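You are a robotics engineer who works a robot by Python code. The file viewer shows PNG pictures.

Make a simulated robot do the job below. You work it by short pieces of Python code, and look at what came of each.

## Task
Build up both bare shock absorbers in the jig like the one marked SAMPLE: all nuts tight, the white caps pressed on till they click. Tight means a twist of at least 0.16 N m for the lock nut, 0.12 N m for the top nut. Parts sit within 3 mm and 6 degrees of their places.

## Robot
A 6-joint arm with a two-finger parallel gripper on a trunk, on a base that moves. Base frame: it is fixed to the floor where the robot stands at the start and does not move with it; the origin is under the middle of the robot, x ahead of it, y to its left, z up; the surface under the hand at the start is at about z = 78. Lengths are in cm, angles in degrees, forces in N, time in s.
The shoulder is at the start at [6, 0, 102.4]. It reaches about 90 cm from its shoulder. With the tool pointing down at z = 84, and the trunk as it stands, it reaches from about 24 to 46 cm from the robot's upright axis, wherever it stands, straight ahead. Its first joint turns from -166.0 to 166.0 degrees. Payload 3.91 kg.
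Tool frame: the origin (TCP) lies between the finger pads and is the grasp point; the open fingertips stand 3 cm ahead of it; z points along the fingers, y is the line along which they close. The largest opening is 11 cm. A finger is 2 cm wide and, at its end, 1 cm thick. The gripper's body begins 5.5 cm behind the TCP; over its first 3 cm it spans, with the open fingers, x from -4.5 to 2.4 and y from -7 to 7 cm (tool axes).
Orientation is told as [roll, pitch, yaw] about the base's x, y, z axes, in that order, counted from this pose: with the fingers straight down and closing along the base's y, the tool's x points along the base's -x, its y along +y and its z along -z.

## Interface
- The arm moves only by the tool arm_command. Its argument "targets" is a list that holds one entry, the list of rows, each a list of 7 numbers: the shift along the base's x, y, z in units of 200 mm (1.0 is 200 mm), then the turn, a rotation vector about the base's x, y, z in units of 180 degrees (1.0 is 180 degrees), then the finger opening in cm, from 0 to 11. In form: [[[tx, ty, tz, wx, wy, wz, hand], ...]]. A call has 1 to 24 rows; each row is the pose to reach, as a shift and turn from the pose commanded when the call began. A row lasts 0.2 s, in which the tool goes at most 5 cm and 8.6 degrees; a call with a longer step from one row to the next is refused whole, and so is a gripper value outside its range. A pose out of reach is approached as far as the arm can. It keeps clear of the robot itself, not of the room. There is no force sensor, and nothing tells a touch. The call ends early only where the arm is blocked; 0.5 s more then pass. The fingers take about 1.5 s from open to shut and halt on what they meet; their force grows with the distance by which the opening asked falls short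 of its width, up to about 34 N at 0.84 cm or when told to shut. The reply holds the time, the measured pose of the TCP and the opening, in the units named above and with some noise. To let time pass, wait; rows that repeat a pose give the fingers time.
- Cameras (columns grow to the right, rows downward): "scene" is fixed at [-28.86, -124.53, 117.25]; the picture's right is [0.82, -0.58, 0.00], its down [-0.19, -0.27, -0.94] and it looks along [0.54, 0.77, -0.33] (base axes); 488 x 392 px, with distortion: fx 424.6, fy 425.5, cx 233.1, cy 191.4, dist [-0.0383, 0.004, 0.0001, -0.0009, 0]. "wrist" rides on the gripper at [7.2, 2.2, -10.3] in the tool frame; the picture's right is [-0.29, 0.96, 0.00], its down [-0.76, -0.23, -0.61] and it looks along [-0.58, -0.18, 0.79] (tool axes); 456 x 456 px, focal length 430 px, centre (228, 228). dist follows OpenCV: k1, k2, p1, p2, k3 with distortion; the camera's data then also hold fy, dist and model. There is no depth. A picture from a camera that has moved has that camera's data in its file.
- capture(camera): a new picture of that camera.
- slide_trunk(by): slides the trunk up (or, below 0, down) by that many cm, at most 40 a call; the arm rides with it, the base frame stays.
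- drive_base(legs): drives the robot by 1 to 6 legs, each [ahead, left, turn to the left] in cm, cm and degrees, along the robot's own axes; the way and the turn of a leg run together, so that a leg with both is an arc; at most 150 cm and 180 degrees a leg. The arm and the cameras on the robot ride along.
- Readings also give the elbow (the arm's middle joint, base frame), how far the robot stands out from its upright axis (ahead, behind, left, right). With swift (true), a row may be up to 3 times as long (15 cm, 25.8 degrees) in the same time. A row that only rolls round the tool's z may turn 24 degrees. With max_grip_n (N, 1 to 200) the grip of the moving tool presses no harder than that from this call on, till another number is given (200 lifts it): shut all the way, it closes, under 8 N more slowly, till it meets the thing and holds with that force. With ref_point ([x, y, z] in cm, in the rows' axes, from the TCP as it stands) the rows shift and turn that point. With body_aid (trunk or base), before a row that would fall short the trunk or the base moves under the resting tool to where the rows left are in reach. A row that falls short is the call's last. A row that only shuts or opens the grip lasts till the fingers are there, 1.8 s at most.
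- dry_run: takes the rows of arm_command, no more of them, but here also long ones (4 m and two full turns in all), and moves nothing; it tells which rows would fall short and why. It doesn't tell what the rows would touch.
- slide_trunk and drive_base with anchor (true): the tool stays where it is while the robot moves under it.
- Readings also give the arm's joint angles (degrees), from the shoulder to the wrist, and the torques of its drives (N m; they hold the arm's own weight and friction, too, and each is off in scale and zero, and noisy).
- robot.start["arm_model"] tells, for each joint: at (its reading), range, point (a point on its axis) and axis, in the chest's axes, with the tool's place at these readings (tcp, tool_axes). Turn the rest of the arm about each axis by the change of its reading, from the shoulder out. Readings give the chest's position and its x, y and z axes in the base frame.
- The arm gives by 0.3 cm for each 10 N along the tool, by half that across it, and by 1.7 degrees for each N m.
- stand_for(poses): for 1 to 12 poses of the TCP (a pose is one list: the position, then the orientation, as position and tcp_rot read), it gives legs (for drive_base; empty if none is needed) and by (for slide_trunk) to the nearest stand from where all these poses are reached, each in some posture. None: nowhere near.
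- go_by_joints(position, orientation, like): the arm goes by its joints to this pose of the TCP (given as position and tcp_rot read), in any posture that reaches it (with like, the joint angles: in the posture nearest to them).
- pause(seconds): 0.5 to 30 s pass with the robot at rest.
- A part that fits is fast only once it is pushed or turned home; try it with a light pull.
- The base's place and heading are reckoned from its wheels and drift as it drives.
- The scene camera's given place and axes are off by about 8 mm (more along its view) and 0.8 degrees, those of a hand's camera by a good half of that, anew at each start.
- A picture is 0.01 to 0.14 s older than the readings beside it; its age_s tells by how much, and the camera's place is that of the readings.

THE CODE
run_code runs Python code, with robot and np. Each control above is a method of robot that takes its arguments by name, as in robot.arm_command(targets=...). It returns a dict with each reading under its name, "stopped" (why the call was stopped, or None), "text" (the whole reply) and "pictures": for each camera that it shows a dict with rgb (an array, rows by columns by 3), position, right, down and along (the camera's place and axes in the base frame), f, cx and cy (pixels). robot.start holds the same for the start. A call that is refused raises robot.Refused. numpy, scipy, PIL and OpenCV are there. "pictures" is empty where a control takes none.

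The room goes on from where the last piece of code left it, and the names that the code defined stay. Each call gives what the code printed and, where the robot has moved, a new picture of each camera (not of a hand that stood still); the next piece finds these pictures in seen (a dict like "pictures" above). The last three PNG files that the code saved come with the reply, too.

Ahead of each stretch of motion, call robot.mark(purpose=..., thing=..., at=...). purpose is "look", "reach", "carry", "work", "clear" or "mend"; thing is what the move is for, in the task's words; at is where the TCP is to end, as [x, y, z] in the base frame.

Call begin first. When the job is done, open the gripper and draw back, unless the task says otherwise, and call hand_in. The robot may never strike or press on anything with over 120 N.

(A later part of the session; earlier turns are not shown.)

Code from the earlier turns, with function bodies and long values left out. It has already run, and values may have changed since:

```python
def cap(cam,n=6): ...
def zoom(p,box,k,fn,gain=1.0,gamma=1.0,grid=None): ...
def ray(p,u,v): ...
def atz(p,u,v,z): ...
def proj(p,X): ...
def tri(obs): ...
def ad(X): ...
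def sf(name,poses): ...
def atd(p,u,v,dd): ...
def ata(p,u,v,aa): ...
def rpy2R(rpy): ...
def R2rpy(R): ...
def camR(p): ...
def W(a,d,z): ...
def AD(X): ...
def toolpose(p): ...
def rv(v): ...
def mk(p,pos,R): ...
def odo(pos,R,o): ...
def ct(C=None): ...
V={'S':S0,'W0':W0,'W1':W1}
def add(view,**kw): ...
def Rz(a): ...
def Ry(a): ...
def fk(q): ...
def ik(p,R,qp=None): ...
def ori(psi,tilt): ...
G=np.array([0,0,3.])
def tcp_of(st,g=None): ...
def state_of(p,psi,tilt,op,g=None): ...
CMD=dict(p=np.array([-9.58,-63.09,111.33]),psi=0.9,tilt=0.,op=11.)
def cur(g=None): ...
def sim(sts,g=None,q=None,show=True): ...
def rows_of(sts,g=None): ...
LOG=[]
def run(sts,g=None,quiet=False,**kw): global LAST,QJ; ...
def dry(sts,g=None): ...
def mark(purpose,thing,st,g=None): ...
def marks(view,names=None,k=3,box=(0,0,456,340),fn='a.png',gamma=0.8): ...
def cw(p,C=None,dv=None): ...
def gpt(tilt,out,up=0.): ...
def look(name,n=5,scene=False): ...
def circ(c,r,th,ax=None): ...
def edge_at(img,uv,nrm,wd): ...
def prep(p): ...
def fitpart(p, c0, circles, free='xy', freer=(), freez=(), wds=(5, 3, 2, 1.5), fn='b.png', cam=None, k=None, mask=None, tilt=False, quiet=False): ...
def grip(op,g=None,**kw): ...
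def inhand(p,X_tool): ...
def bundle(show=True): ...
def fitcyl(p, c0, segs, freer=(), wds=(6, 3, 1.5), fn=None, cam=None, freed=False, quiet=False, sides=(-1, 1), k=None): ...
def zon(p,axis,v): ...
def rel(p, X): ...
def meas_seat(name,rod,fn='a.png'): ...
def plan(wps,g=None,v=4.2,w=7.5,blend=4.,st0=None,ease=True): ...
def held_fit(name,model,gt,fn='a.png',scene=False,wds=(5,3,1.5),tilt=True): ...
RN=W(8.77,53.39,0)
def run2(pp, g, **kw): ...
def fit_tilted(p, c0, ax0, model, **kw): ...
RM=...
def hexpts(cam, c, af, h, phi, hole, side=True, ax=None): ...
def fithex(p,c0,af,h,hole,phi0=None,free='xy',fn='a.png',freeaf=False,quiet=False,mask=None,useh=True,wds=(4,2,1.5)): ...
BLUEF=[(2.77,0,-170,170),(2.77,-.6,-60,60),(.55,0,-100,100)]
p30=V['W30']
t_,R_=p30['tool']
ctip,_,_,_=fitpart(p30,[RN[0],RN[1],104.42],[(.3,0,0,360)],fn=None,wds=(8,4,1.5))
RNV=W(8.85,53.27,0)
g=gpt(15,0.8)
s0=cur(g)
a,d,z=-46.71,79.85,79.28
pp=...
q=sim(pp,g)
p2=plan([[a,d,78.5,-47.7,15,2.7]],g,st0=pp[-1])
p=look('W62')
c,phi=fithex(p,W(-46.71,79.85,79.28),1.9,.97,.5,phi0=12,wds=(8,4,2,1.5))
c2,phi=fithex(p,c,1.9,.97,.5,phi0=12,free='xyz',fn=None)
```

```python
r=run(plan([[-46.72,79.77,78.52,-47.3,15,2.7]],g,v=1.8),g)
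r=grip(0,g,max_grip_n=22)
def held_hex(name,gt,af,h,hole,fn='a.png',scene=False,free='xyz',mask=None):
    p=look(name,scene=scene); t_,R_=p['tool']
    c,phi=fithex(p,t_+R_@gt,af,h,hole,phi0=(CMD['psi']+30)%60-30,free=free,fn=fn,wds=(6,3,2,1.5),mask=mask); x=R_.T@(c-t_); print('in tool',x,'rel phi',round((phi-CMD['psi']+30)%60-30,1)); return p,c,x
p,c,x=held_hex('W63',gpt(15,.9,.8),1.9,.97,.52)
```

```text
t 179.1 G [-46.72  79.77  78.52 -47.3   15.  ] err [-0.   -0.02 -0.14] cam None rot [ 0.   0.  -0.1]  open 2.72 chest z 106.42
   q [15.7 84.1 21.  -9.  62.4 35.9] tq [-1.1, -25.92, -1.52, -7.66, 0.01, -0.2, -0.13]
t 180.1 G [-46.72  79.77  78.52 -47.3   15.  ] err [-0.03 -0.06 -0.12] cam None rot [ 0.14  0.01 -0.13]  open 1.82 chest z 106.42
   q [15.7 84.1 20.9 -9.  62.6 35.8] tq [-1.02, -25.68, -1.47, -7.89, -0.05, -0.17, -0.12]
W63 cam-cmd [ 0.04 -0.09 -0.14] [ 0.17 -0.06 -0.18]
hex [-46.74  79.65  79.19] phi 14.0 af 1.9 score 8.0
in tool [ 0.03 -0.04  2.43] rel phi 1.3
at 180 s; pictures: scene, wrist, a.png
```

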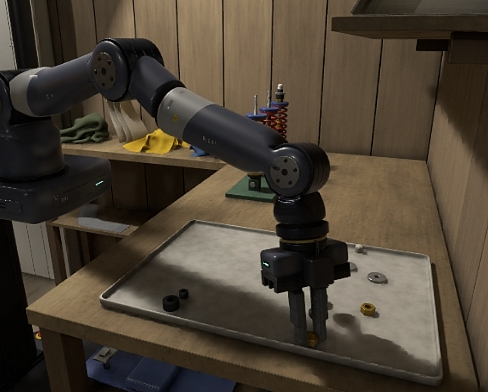

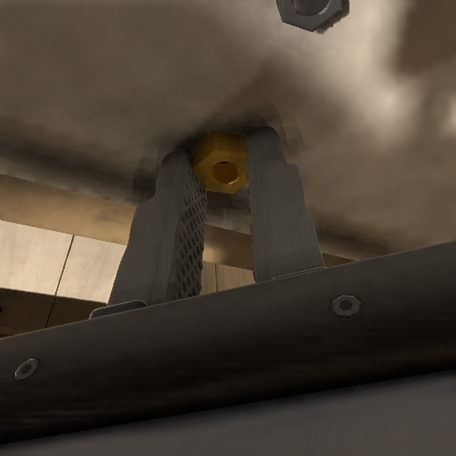

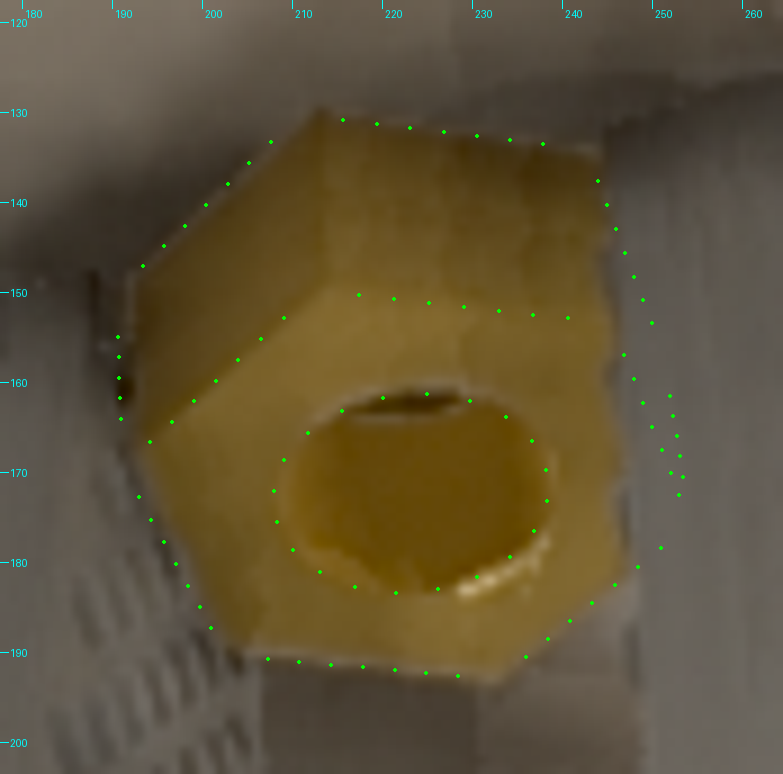

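```python
g=np.array([.03,-.02,2.43]); s0=cur(g)
mark('carry','lock nut onto the first shock absorber',[8.82,53.3,101,10,15,0],g)
pp=plan([[s0[0]+.5,s0[1]-1.5,85,-47.3,15,0],[-4,55,109,2,15,0],[8.8,53.3,109.2,10,15,0],[8.8,53.3,107.1,10,15,0]],g,blend=[3,4,1.0],v=4.6); q=sim(pp,g)
r=run(pp,g)
p,c,x=held_hex('W64',g,1.9,.97,.52,scene=True)
ctip,_,_,_=fitpart(p,[RNV[0],RNV[1],104.42],[(.3,0,0,360)],fn='b.png',wds=(8,4,1.5)); t_,R_=p['tool']; print('tip-nut',AD(ctip-c),AD(ctip-t_-R_@g))
```

```text
20 rows; q end [-40.  33.  69.  -8.  66.  34.] min [-40.  24.  23.  -9.  52.  28.] max [16. 82. 80. -7. 69. 36.] min|J6| 52.0 reach 67.4 step 11.0
t 185.3 G [  8.8  53.3 107.1  10.   15. ] err [ 0.11  0.12 -0.07] cam None rot [-0.15 -0.27 -0.18]  open 1.82 chest z 106.46
   q [-40.6  32.8  68.1  -8.7  66.6  34. ] tq [-0.66, -16.07, -1.36, -8.44, -0.03, -0.11, -0.13]
W64 cam-cmd [0.1  0.09 0.04] [-0.06 -0.32  0.04]
hex [  8.88  53.55 106.9 ] phi 9.8 af 1.9 score 9.3
in tool [-0.06 -0.05  2.64] rel phi -0.2
fit [  8.81  53.34 104.42] r [0.3] dz [0] tilt(a,d)  med res 0.21 n 60 px [216.59 121.5 ]
tip-nut [-0.07 -0.21 -2.48] [-0.08 -0.07 -2.66]
at 185 s; pictures: scene, wrist, a.png, b.png
```

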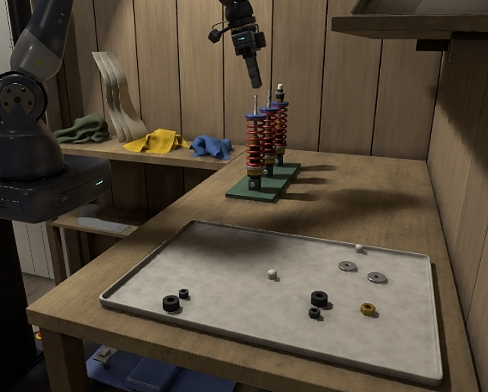

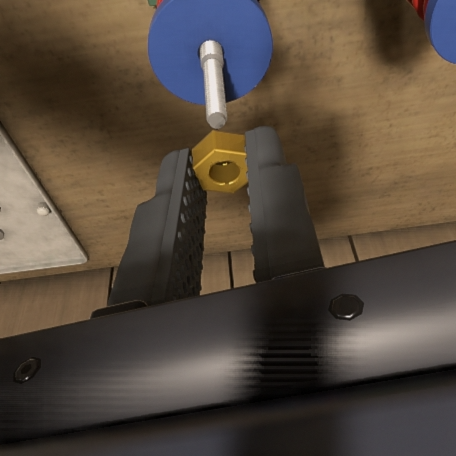

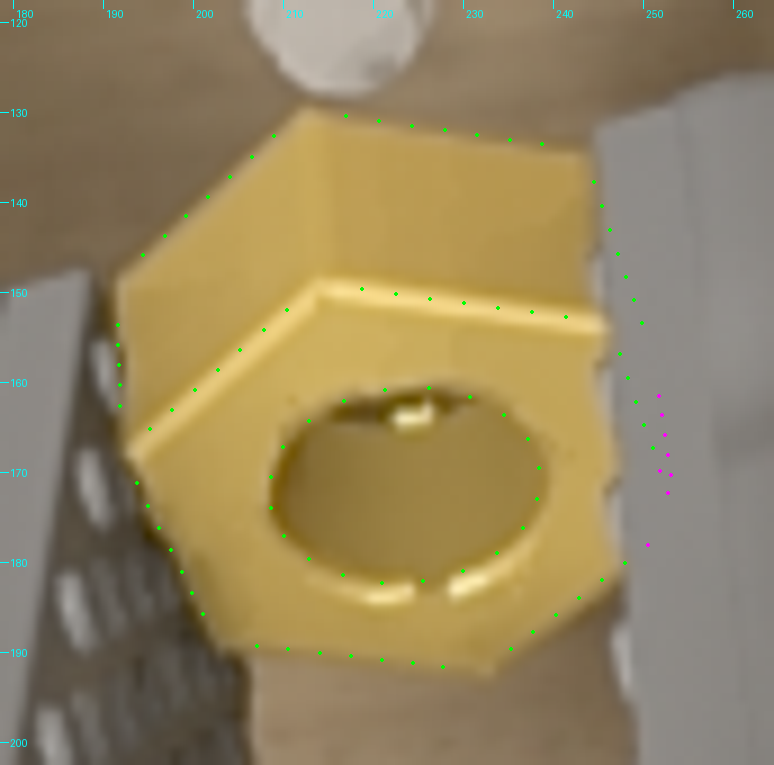

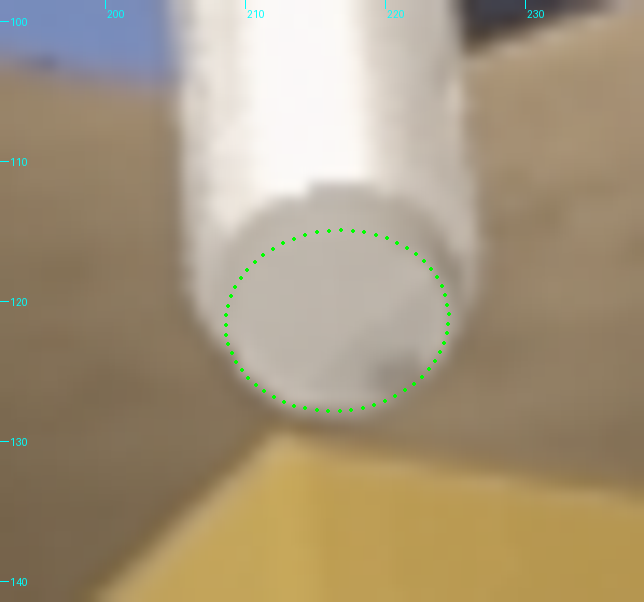

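```python
r=run([[8.73,53.25,z_,10,15,0] for z_ in (106.6,105.9,105.3,104.8,104.35)],g)
p,c,x=held_hex('W65',g,1.9,.97,0,free='xy')
ctip,_,_,_=fitpart(p,[RNV[0],RNV[1],104.42],[(.3,0,0,360)],fn='b.png',wds=(8,4,1.5)); print('tip-nut',AD(ctip-c))
```

```text
t 186.6 G [  8.73  53.25 104.35  10.    15.  ] err [ 0.09  0.08 -0.2 ] cam None rot [-0.05 -0.29 -0.18]  open 1.82 chest z 106.45
   q [-40.5  34.   71.3  -9.   62.2  34.7] tq [-0.82, -15.9, -1.33, -7.94, -0.08, -0.18, -0.1]
W65 cam-cmd [ 0.01  0.01 -0.08] [-0.08 -0.39  0.03]
hex [  8.78  53.26 104.21] phi 9.3 af 1.9 score 9.4
in tool [0.06 0.   2.42] rel phi -0.7
fit [  8.85  53.31 104.42] r [0.3] dz [0] tilt(a,d)  med res 0.16 n 60 px [226.72 176.97]
tip-nut [0.07 0.05 0.21]
at 187 s; pictures: scene, wrist, a.png, b.png
```

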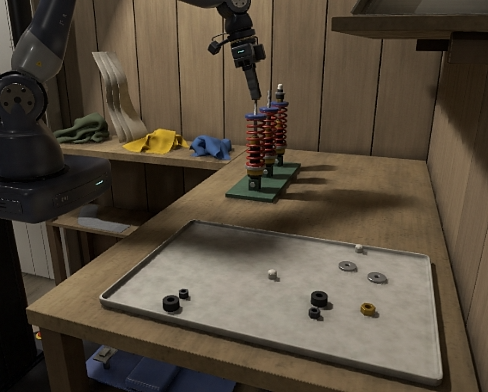

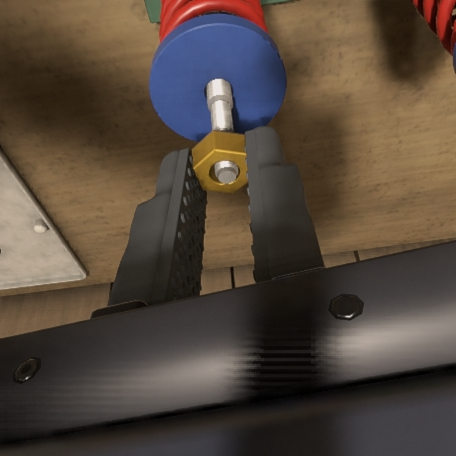

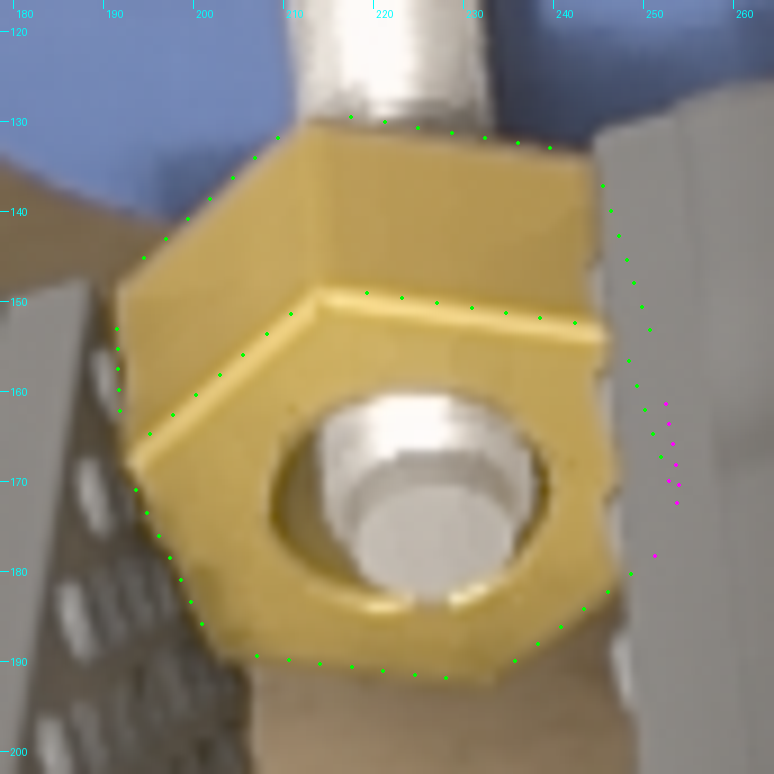

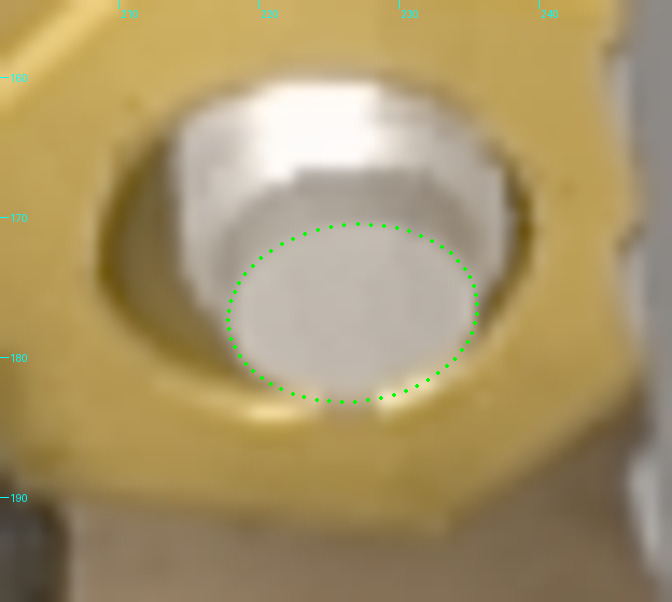

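```python
r=run(plan([[8.79,53.3,101.45,10,15,0]],g,v=1.0),g)
p,c,x=held_hex('W66',g,1.9,.97,0,free='xy',scene=True)
zoom(p,(160,70,290,260),5,'b.png',gamma=.8,grid=10)
zoom(V['SW66'],(235,85,290,130),16,'c.png',gamma=.7,grid=5)
```

```text
t 187.9 G [  8.79  53.3  101.45  10.    15.  ] err [ 0.06 -0.14 -0.08] cam None rot [-0.15 -0.27 -0.18]  open 1.82 chest z 106.45
   q [-40.6  35.8  73.7  -9.4  58.1  35.6] tq [-0.68, -16.32, -1.33, -7.5, -0.07, -0.15, -0.14]
W66 cam-cmd [ 0.03  0.06 -0.01] [-0.06 -0.37  0.01]
hex [  8.83  53.23 101.4 ] phi 9.8 af 1.9 score 7.2
in tool [ 0.06 -0.    2.42] rel phi -0.2
at 188 s; pictures: scene, wrist, a.png, b.png, c.png
```

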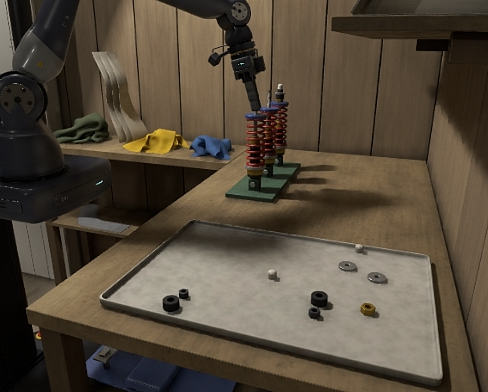

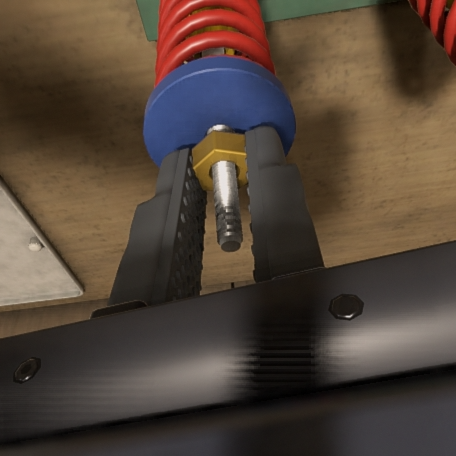

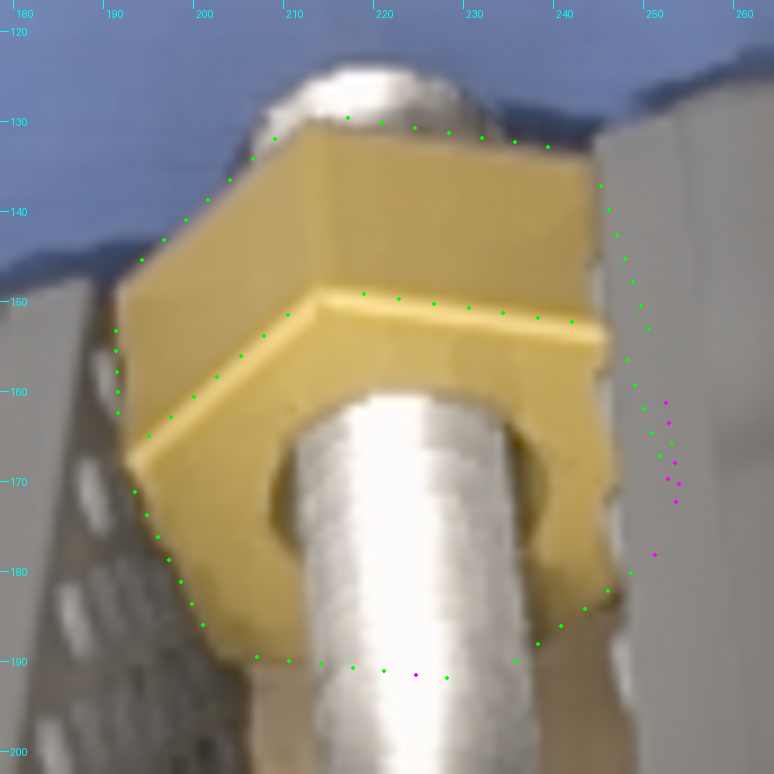

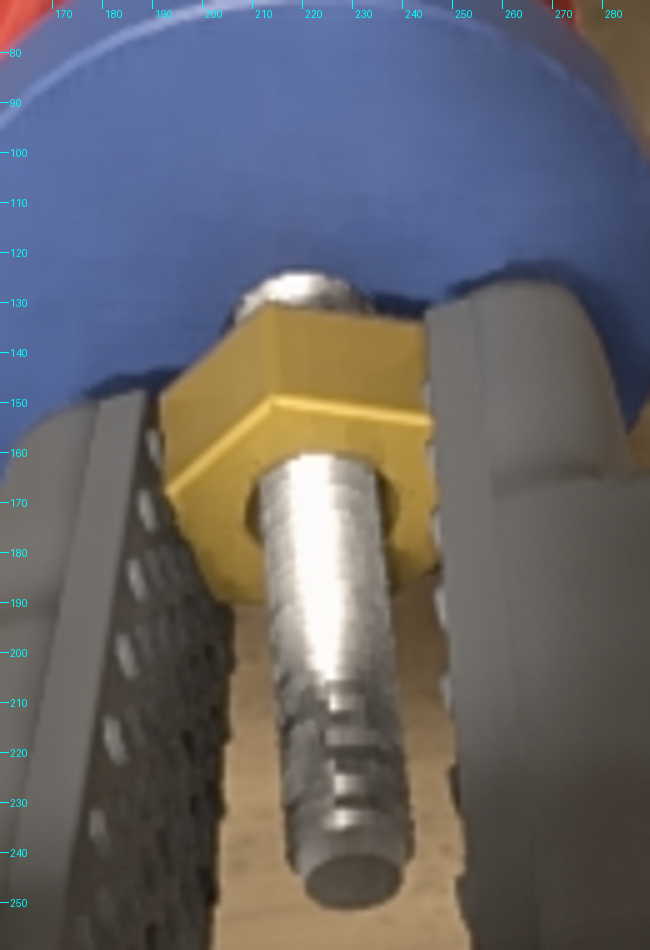

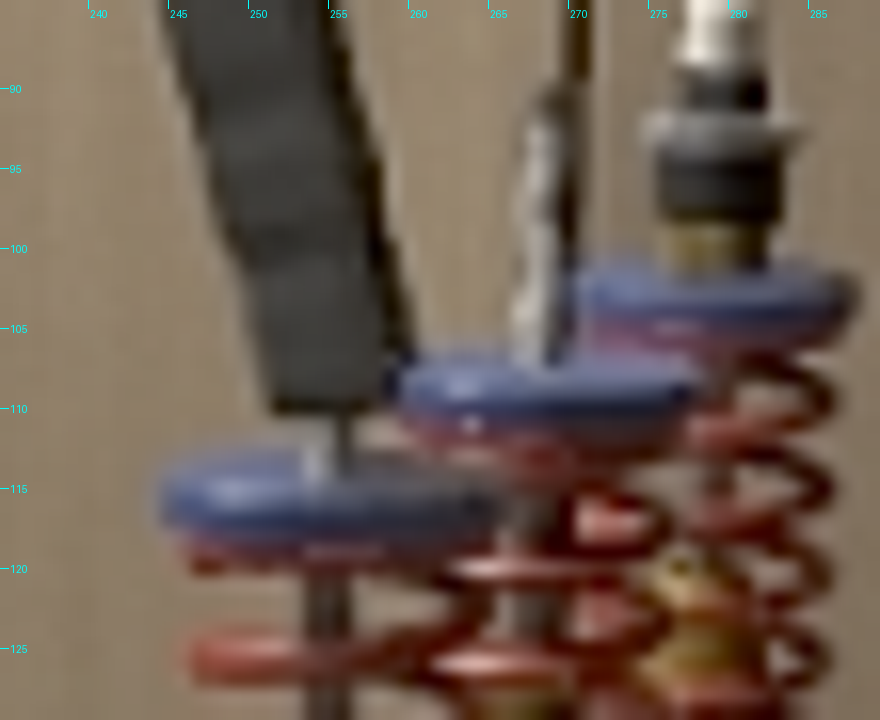

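```python
r=run([[8.79,53.32,z_,10,15,0] for z_ in (101.2,100.9)],g)
p,c,x=held_hex('W67',g,1.9,.97,0,free='xy',fn=None)
ctip,_,_,_=fitpart(p,[RNV[0],RNV[1],104.42],[(.3,0,0,360)],fn='b.png',wds=(8,4,1.5)); print('tip-nut',AD(ctip-c))
```

```text
t 188.5 G [  8.79  53.32 100.9   10.    15.  ] err [ 0.01 -0.1   0.08] cam None rot [-0.03 -0.19 -0.05]  open 1.82 chest z 106.46
   q [-40.5  36.   74.2  -9.3  57.3  35.5] tq [-0.09, -13.79, -1.29, -6.49, -0.19, 0.0, -0.12]
W67 cam-cmd [ 0.15 -0.13  0.03] [-0.05 -0.14 -0.03]
hex [  8.88  53.18 100.95] phi 9.2 af 1.9 score 8.1
in tool [0.05 0.   2.42] rel phi -0.8
fit [  8.88  53.19 104.42] r [0.3] dz [0] tilt(a,d)  med res 0.25 n 60 px [232.37 256.63]
tip-nut [-0.01  0.01  3.47]
at 189 s; pictures: scene, wrist, b.png
```

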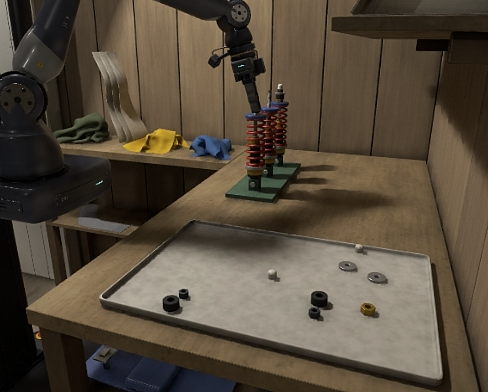

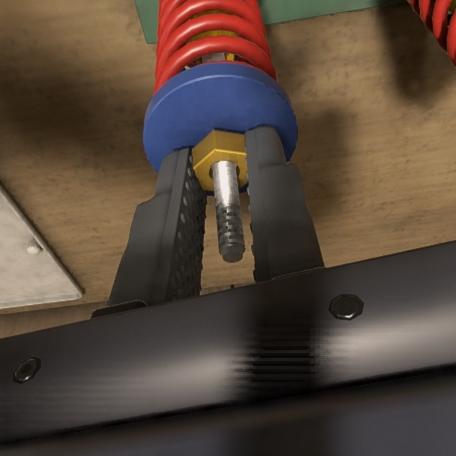

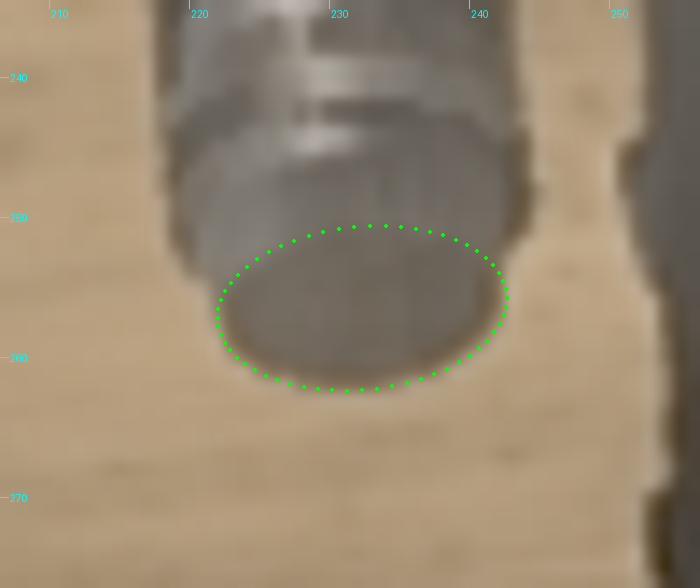

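```python
def rollrows(st,psi1,step=22.):
    n=max(1,int(np.ceil(abs(psi1-st[3])/step))); out=[]
    for t in np.linspace(0,1,n+1)[1:]:
        s_=np.array(st,float); s_[3]=st[3]+(psi1-st[3])*t; out.append(s_)
    return np.array(out)
mark('work','lock nut of the first shock absorber',[8.8,53.3,100.1,190,0,0])
r=grip(3.2,g,quiet=True)
g=G.copy(); s0=cur(g); print(s0)
s1=np.array([8.8,53.3,100.15,14,0,3.2])
pp=np.vstack([[(s0+s1)/2,s1],rollrows(s1,190)]); sim(pp,g)
r=run(pp,g)
def rodtip(p,rod,fn=None,z=104.42,wds=(8,4,1.5),r_=.3):
    t_,R_=p['tool']; c,_,_,px=fitpart(p,[rod[0],rod[1],z],[(r_,0,0,360)],fn=fn,wds=wds,quiet=True); x=R_.T@(c-t_); print('tip in tool',x,'px',px,'world off',AD(c-t_-R_@[0,0,x[2]])[:2]); return c,x
p=look('W68'); rodtip(p,RNV,'b.png')
c,phi=fithex(p,[*RNV[:2],100.95],1.9,.97,0,fn='a.png',mask=lambda uv:np.abs(uv[:,0]-226)>13)
```

```text
[  8.84  53.49 100.36  10.    15.     3.2 ]
10 rows; q end [ -37.   43.   61.    0.   76. -152.] min [ -39.   39.   61.   -4.   66. -152.] max [-37.  43.  68.   0.  76.  29.] min|J6| 66.0 reach 57.3 step 22.0
t 191.5 G [  8.8   53.3  100.15 190.     0.  ] err [-0.03  0.06 -0.05] cam None rot [ 0.03 -0.41  0.1 ]  open 3.24 chest z 106.46
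   q [ -37.2   43.4   60.8   -0.1   75.9 -152. ] tq [-0.51, -18.03, -1.66, -7.61, 0.08, 0.04, -0.13]
W68 cam-cmd [ 0.04 -0.03 -0.05] [ 0.13 -0.19  0.2 ]
tip in tool [ 0.15 -0.03 -1.32] px [221.14 239.56] world off [0.06 0.14]
hex [  8.84  53.15 100.95] phi 3.3 af 1.9 score 6.7
at 192 s; pictures: scene, wrist, b.png, a.png
```

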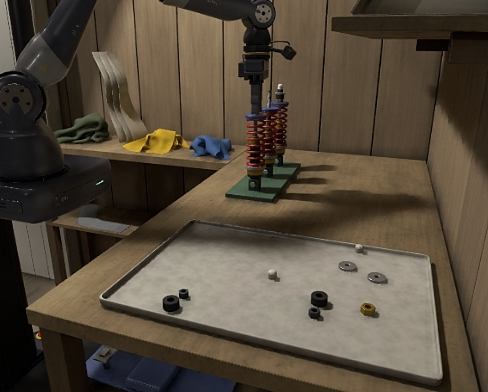

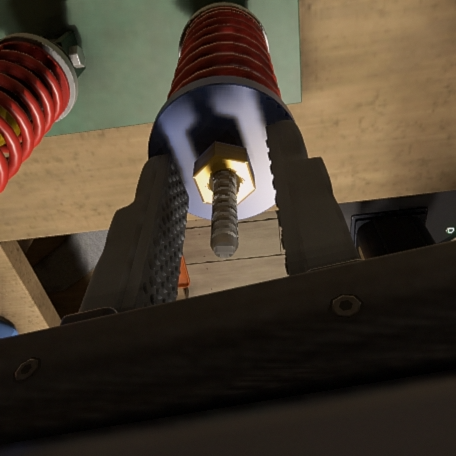

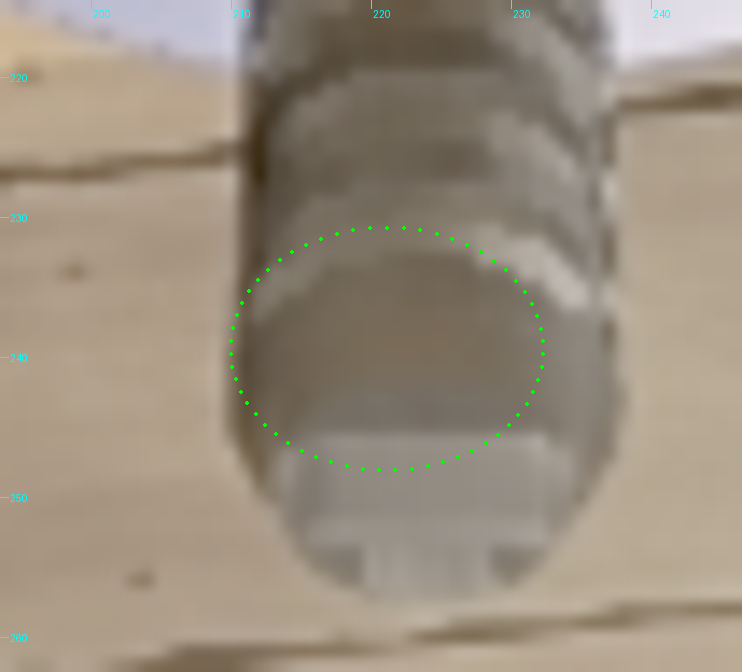

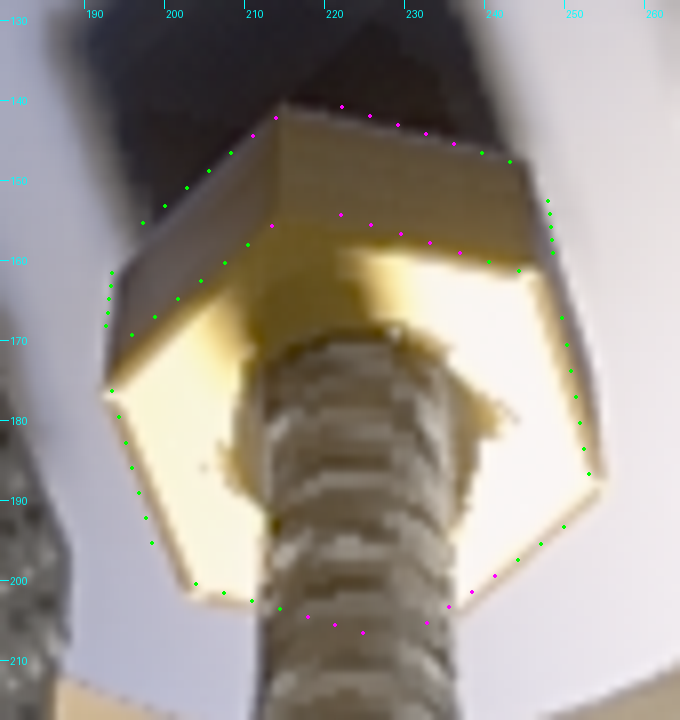

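```python
def pxw(p,u,v,z):
    X=atz(cw(p),u,v,z); t_,R_=p['tool']; x=R_.T@(X-t_); return X,x,AD(X-t_-R_@[0,0,x[2]])[:2]
print(pxw(p,223.8,248.8,104.42)[1:],pxw(p,223.7,182.0,100.95)[1:])
A=pxw(p,192.5,177,100.95)[0]; B=pxw(p,255,187.5,100.95)[0]; D=B-A; print(np.linalg.norm(D),(np.degrees(np.arctan2(D[1],D[0]))+55-90-30+30)%60-30)
c,phi=fithex(p,(A+B)/2,1.9,.97,0,phi0=10,fn='a.png',wds=(3,2,1.5),mask=lambda uv:(np.abs(uv[:,0]-224)>14)|(uv[:,1]<165))
```

```text
(array([-0.18, -0.06, -1.32]), array([ 0.03, -0.19])) (array([-0.17, -0.08,  2.15]), array([ 0.05, -0.18]))
2.1485365484720718 11.71475114181115
hex [  8.83  53.13 100.95] phi 10.7 af 1.9 score 7.6
at 192 s; pictures: a.png
```

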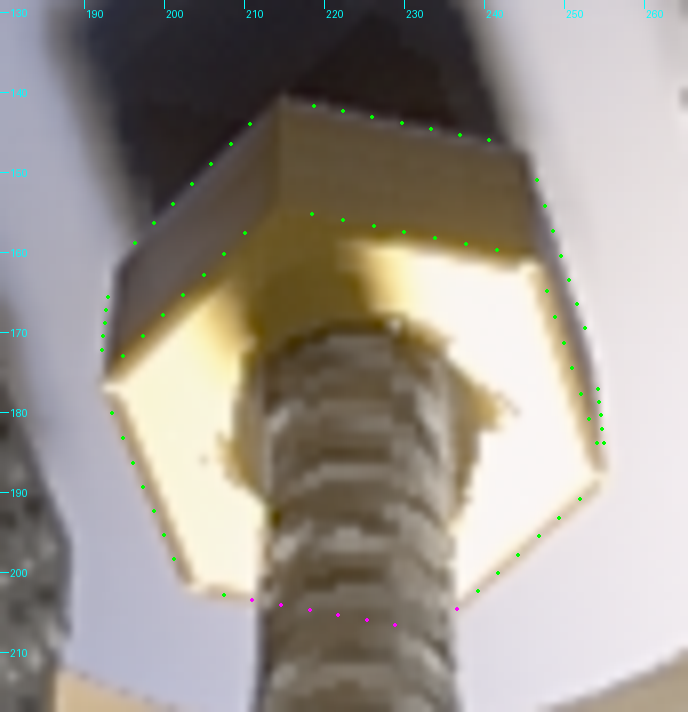

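```python
r=run([[8.84,53.19,100.15,190,0,3.2]],g,quiet=True)
r=grip(0,g,max_grip_n=200)
st=cur(g); st[2]-=.12
pp=np.vstack([[st],rollrows(st,-110)]); sim(pp,g)
r=run(pp,g)
p=look('W69',scene=True); zoom(p,(160,100,290,290),5,'a.png',gamma=.8,grid=10)
zoom(V['SW69'],(235,85,290,130),16,'c.png',gamma=.7,grid=5)
```

```text
t 192.8 G [  8.84  53.19 100.15 190.     0.  ] err [-0.01 -0.07  0.04] cam None rot [ 0.05 -0.31 -0.3 ]  open 1.81 chest z 106.46
   q [ -37.4   43.2   61.2   -0.2   75.8 -151.4] tq [-1.28, -18.34, -1.4, -8.32, 0.33, -0.15, -0.13]
15 rows; q end [-37.  43.  61.  -0.  75. 148.] min [ -37.   43.   61.   -0.   75. -152.] max [-37.  43.  61.   0.  75. 148.] min|J6| 75.0 reach 57.2 step 21.0
t 196.3 G [   8.84   53.19  100.03 -110.      0.  ] err [-0.02 -0.05 -0.06] cam None rot [ 0.35 -0.08 -0.2 ]  open 1.81 chest z 106.45
   q [-37.2  43.3  61.2   0.1  75.6 148.4] tq [-1.81, -18.44, -1.31, -9.01, 0.29, -0.64, -0.11]
W69 cam-cmd [-0.12 -0.12 -0.14] [ 0.21 -0.06 -0.2 ]
at 196 s; pictures: scene, wrist, a.png, c.png
```

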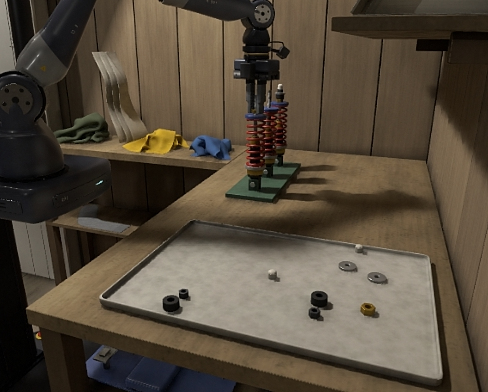

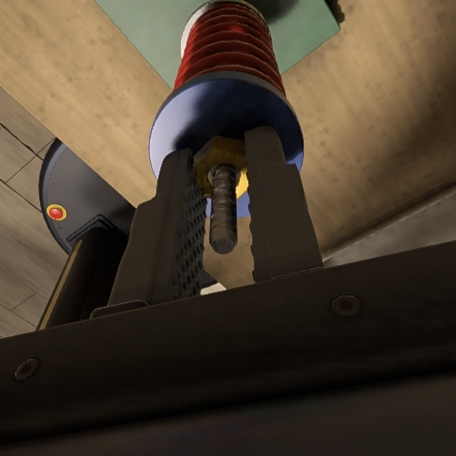

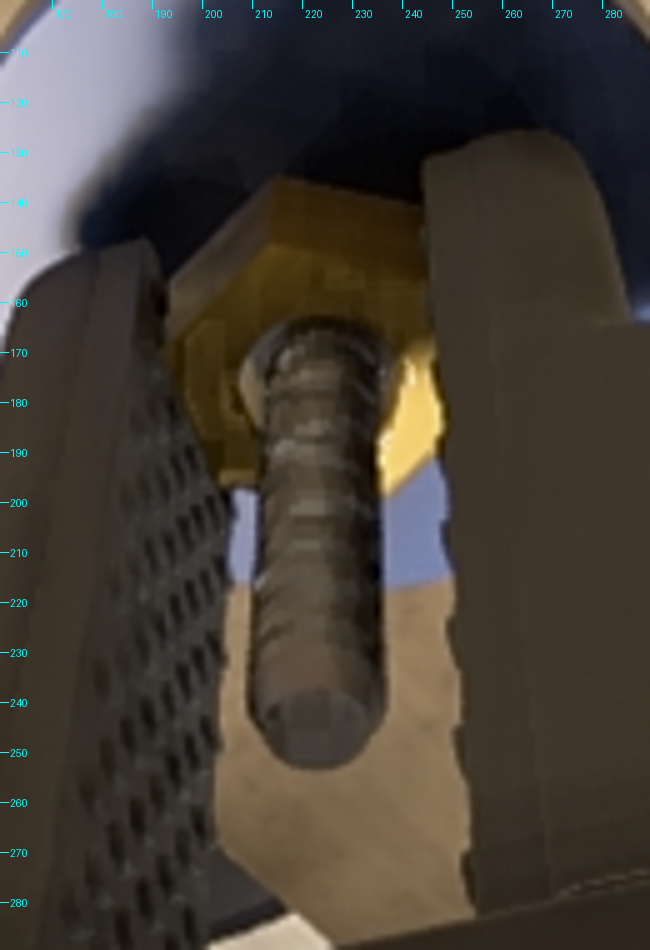

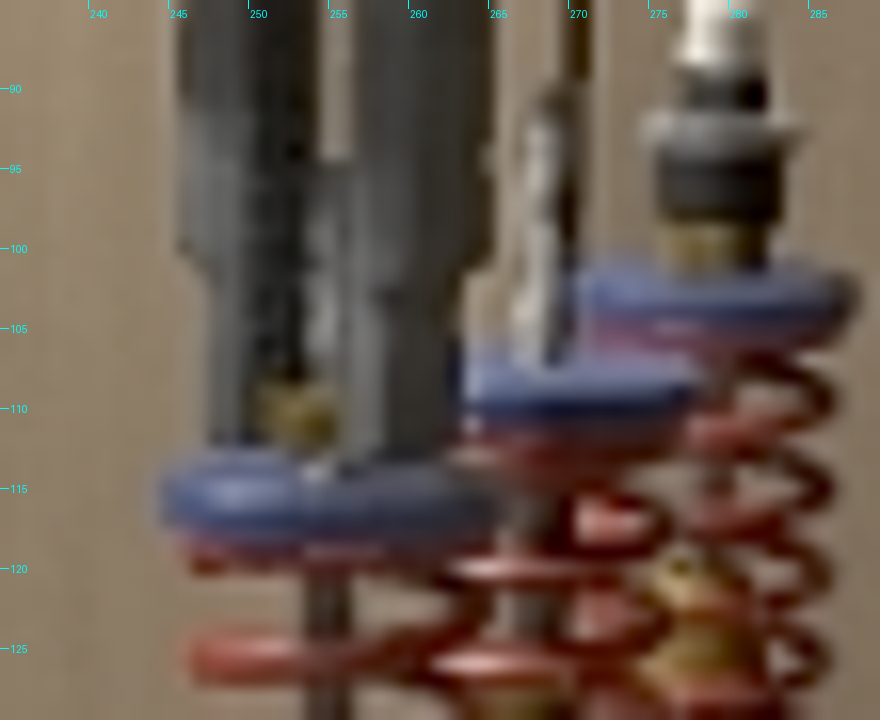

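```python
def depth_below_tip(p,tip_px,px,ztip=104.42):
    c=cw(p); T=atz(c,*tip_px,ztip); zs=np.linspace(97,104.4,741); uv=proj(c,[[T[0],T[1],z] for z in zs]); i=np.argmin(np.linalg.norm(uv-px,axis=1)); return round(zs[i],2)
print(depth_below_tip(V['W68'],(223.8,248.8),(223.7,182.0)))
ct_,x=rodtip(p,RNV,'b.png',wds=(5,3,1.5))
c,phi=fithex(p,[ct_[0],ct_[1],100.75],1.9,.97,.52,phi0=10,free='z',fn='a.png',wds=(4,2,1.5),mask=lambda uv:((np.abs(uv[:,0]-222.5)>14)|(uv[:,1]<172))&(uv[:,0]<244))
p68=V['W68']; T=atz(cw(p68),223.8,248.8,104.42)
c,phi=fithex(p68,[T[0],T[1],100.95],1.9,.97,.52,phi0=10,free='z',fn=None,wds=(4,2,1.5),mask=lambda uv:((np.abs(uv[:,0]-224)>14)|(uv[:,1]<172)))
```

```text
100.94
tip in tool [ 0.08 -0.01 -1.49] px [222.69 245.35] world off [0.08 0.02]
hex [  8.86  53.13 100.88] phi 9.3 af 1.9 score 5.9
hex [  8.84  53.13 100.93] phi 10.6 af 1.9 score 6.8
at 196 s; pictures: b.png, a.png
```

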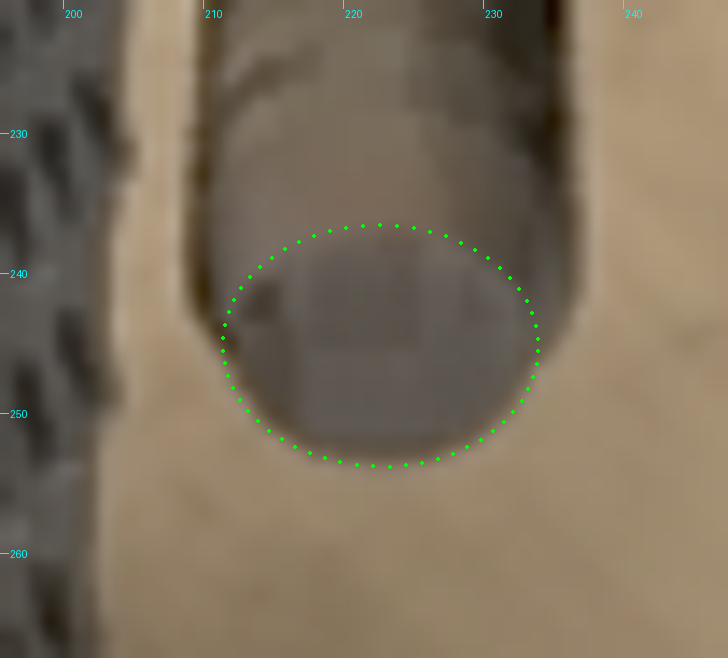

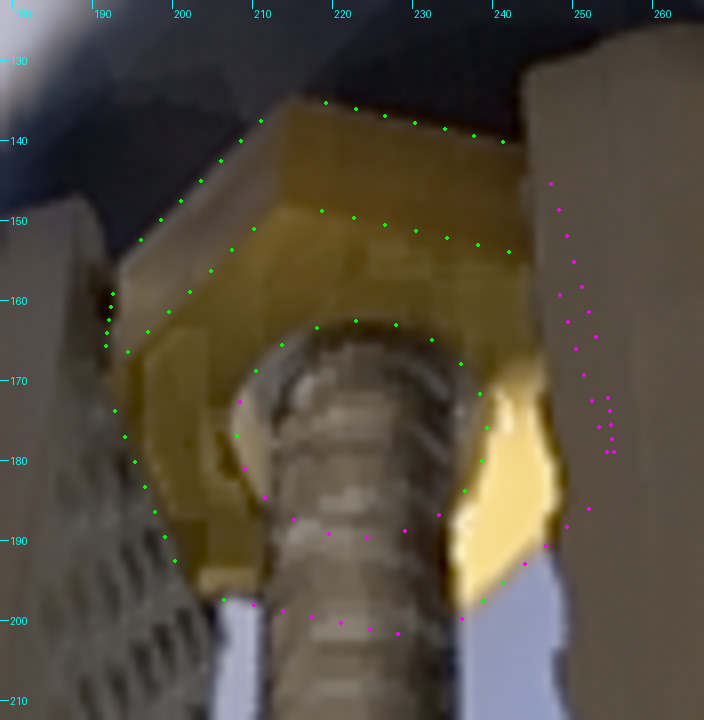

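```python
def rewind(psi,ztip,op,xy=None):
    grip(op,g,quiet=True); st=cur(g); st2=st.copy(); st2[2]=ztip
    if xy is not None: st2[:2]=xy
    pp=rollrows(st2,psi,23.5)
    if np.linalg.norm(st2[:3]-st[:3])>1e-6:
        f=st2.copy(); f[3]+=7; pp=np.vstack([[f],rollrows(f,psi,23.5)])
    return run(pp,g,quiet=True)
def stroke(psi,press=.08):
    grip(0,g,max_grip_n=200,quiet=True); st=cur(g); f=st.copy(); f[2]-=press; f[3]-=7
    return run(np.vstack([[f],rollrows(f,psi,23.5)]),g)
def nutz(name,rod,zg,af,h,hole,hw=14,fn='a.png'):
    p=look(name); ct_,x=rodtip(p,rod,None,wds=(5,3,1.5)); u0=proj(cw(p),[ct_[0],ct_[1],zg])[0]
    c,phi=fithex(p,[ct_[0],ct_[1],zg],af,h,hole,phi0=(CMD['psi']+30)%60-30,free='z',fn=fn,wds=(4,2,1.5),mask=lambda uv:((np.abs(uv[:,0]-u0[0])>hw)|(uv[:,1]<u0[1]-4))&(uv[:,0]<u0[0]+af*11.3)); return c,phi
rewind(190,100.0,3.0,[8.85,53.2])
r=stroke(-110)
nutz('W70',RNV,100.75,1.9,.97,.52)
```

```text
t 203.8 G [   8.85   53.2    99.92 -110.      0.  ] err [-0.06 -0.01 -0.22] cam None rot [ 0.09  0.03 -0.  ]  open 1.82 chest z 106.45
   q [-37.2  43.3  61.8   0.2  74.8 148. ] tq [0.16, -21.53, -1.18, -10.24, -0.23, 0.23, -0.17]
W70 cam-cmd [-0.01 -0.09 -0.26] [0.02 0.17 0.06]
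tip in tool [-0.02 -0.02 -1.74] px [223.38 254.44] world off [-0.01 -0.03]
hex [  8.8   53.13 100.72] phi 9.3 af 1.9 score 6.0
at 204 s; pictures: scene, wrist, a.png
```

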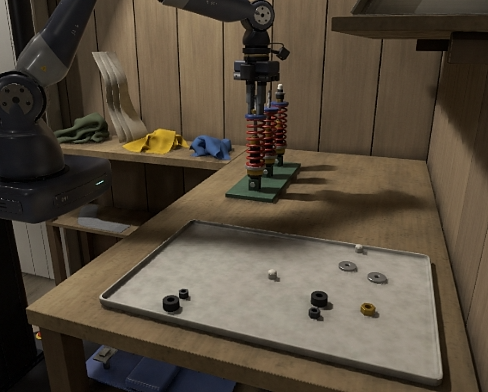

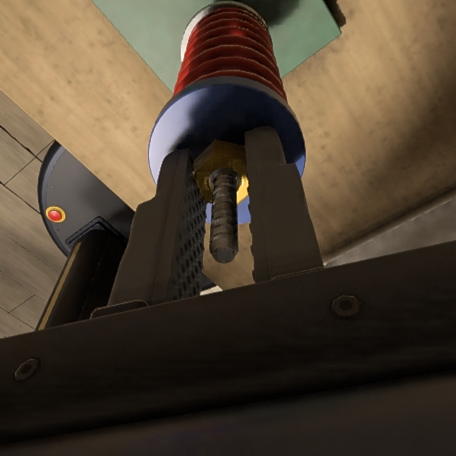

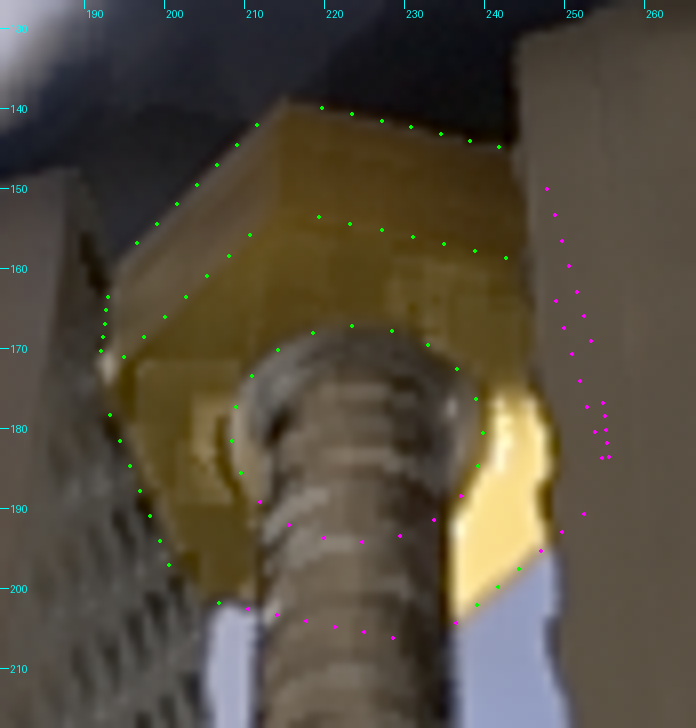

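```python
rewind(190,100.08,3.0,[8.85,53.2])
r=stroke(10,press=.15)
print('J7 lag',round(-r['joint angles'][0]-(CMD['psi']-0.9)-r['joint angles'][6],1))
nutz('W71',RNV,100.6,1.9,.97,.52)
```

```text
t 210.7 G [ 8.85 53.2  99.93 10.    0.  ] err [-0.04 -0.07  0.19] cam None rot [ 0.   0.  -0.1]  open 1.82 chest z 106.46
   q [-37.3  43.2  61.5   0.1  75.2  28.2] tq [-0.53, -15.79, -1.51, -6.95, -0.04, 0.03, -0.07]
J7 lag -0.0
W71 cam-cmd [ 0.01 -0.03  0.17] [0.03 0.01 0.08]
tip in tool [-0.22 -0.06 -1.31] px [224.42 249.64] world off [-0.02  0.22]
hex [  8.81  53.38 100.54] phi 10.0 af 1.9 score 7.5
at 211 s; pictures: scene, wrist, a.png
```

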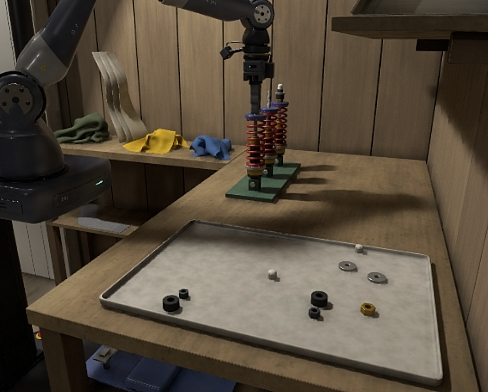

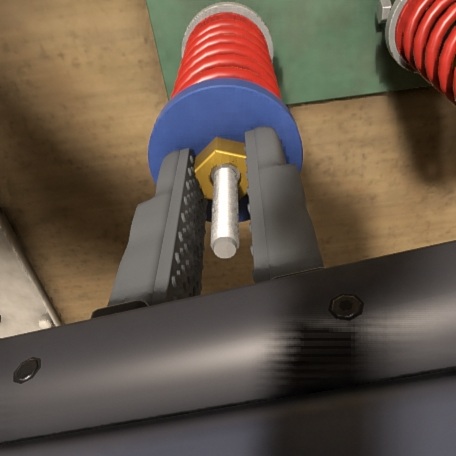

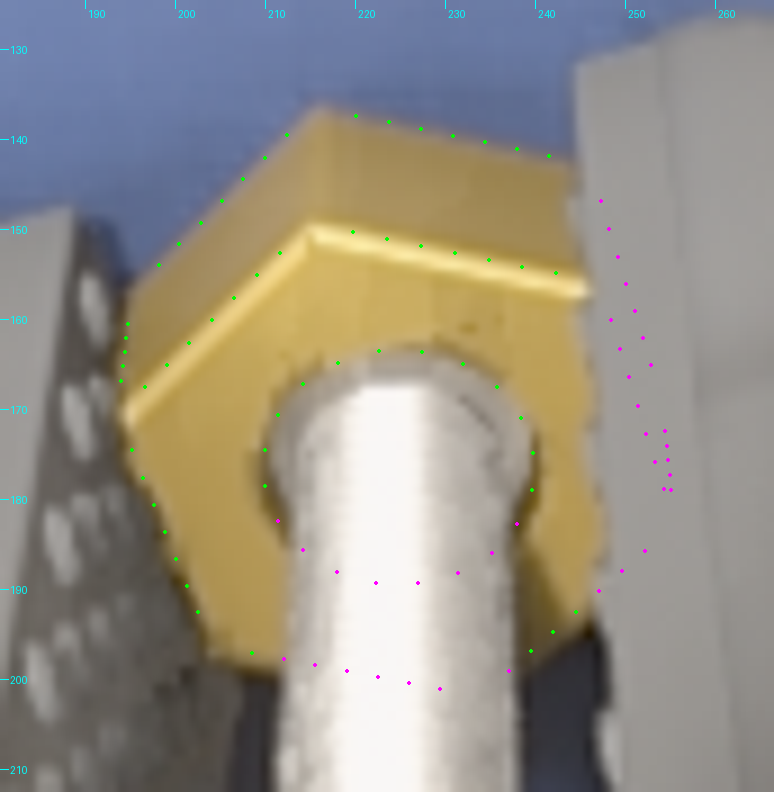

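```python
def turn_more(dpsi,step=20.):
    st=cur(g); r=run(rollrows(st,st[3]-dpsi,step),g,quiet=True); j=r['joint angles']
    print('psi',round(CMD['psi'],1),'J7',j[6],'lag',round(-j[0]-(CMD['psi']-0.9)-j[6],1),'T7',r['joint torques'][6],'T2',r['joint torques'][1],'open',r['opening'],'ez',LOG[-1]['e'][2].round(2)); return r
for i in range(2):
    r=turn_more(60)
    if r['joint torques'][6]>0.03 or r['opening']>1.88: break
nutz('W72',RNV,100.5,1.9,.97,.52)
```

```text
psi -50.0 J7 88.3 lag -0.1 T7 -0.09 T2 -15.65 open 1.82 ez 0.16
psi -110.0 J7 148.2 lag 0.0 T7 -0.06 T2 -16.82 open 1.82 ez 0.14
W72 cam-cmd [ 0.03 -0.06 -0.01] [-0.01  0.04  0.07]
tip in tool [-0.15 -0.04 -1.43] px [224.24 250.34] world off [-0.12 -0.09]
hex [  8.79  53.11 100.54] phi 10.1 af 1.9 score 6.4
at 213 s; pictures: scene, wrist, a.png
```

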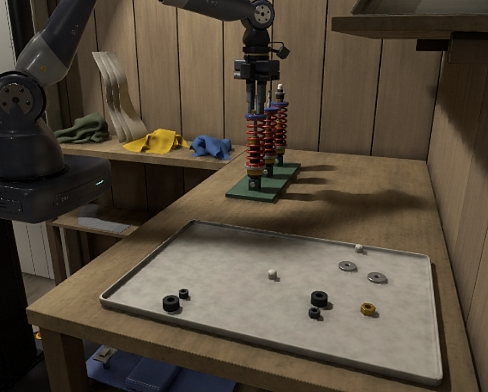

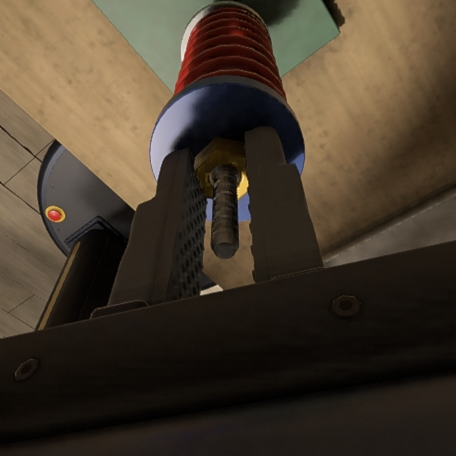

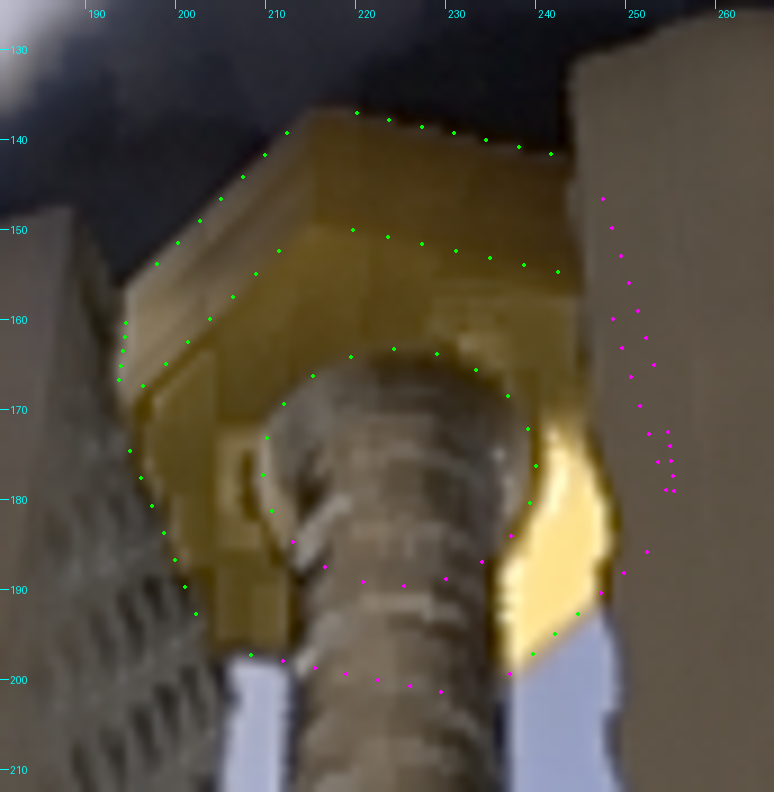

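```python
rewind(190,99.88,3.0,[8.84,53.2])
grip(0,g,max_grip_n=200)
for i in range(5):
    r=turn_more(60)
    if r['joint torques'][6]>0.03 or r['opening']>1.88: break
nutz('W73',RNV,100.45,1.9,.97,.52)
```

```text
t 217.7 G [  8.84  53.2   99.88 190.     0.  ] err [ 0.11  0.01 -0.1 ] cam None rot [ 0.08 -0.12  0.1 ]  open 1.81 chest z 106.45
   q [ -37.3   43.4   61.6   -0.1   75.1 -151.9] tq [0.21, -18.33, -1.47, -7.32, -0.23, 0.33, -0.1]
psi 130.0 J7 -91.9 lag 0.0 T7 -0.11 T2 -18.25 open 1.81 ez -0.12
psi 70.0 J7 -32.0 lag 0.1 T7 -0.09 T2 -18.09 open 1.81 ez -0.15
psi 10.0 J7 28.1 lag 0.0 T7 -0.12 T2 -18.65 open 1.81 ez -0.22
psi -50.0 J7 88.2 lag -0.0 T7 -0.21 T2 -19.58 open 1.81 ez -0.23
psi -110.0 J7 147.9 lag 0.2 T7 -0.09 T2 -20.5 open 1.81 ez -0.23
W73 cam-cmd [-0.13 -0.05 -0.23] [ 0.1  -0.03  0.34]
tip in tool [-0.01 -0.02 -1.77] px [223.29 254.94] world off [-0.   -0.02]
hex [  8.77  53.17 100.52] phi 8.8 af 1.9 score 5.9
at 223 s; pictures: scene, wrist, a.png
```

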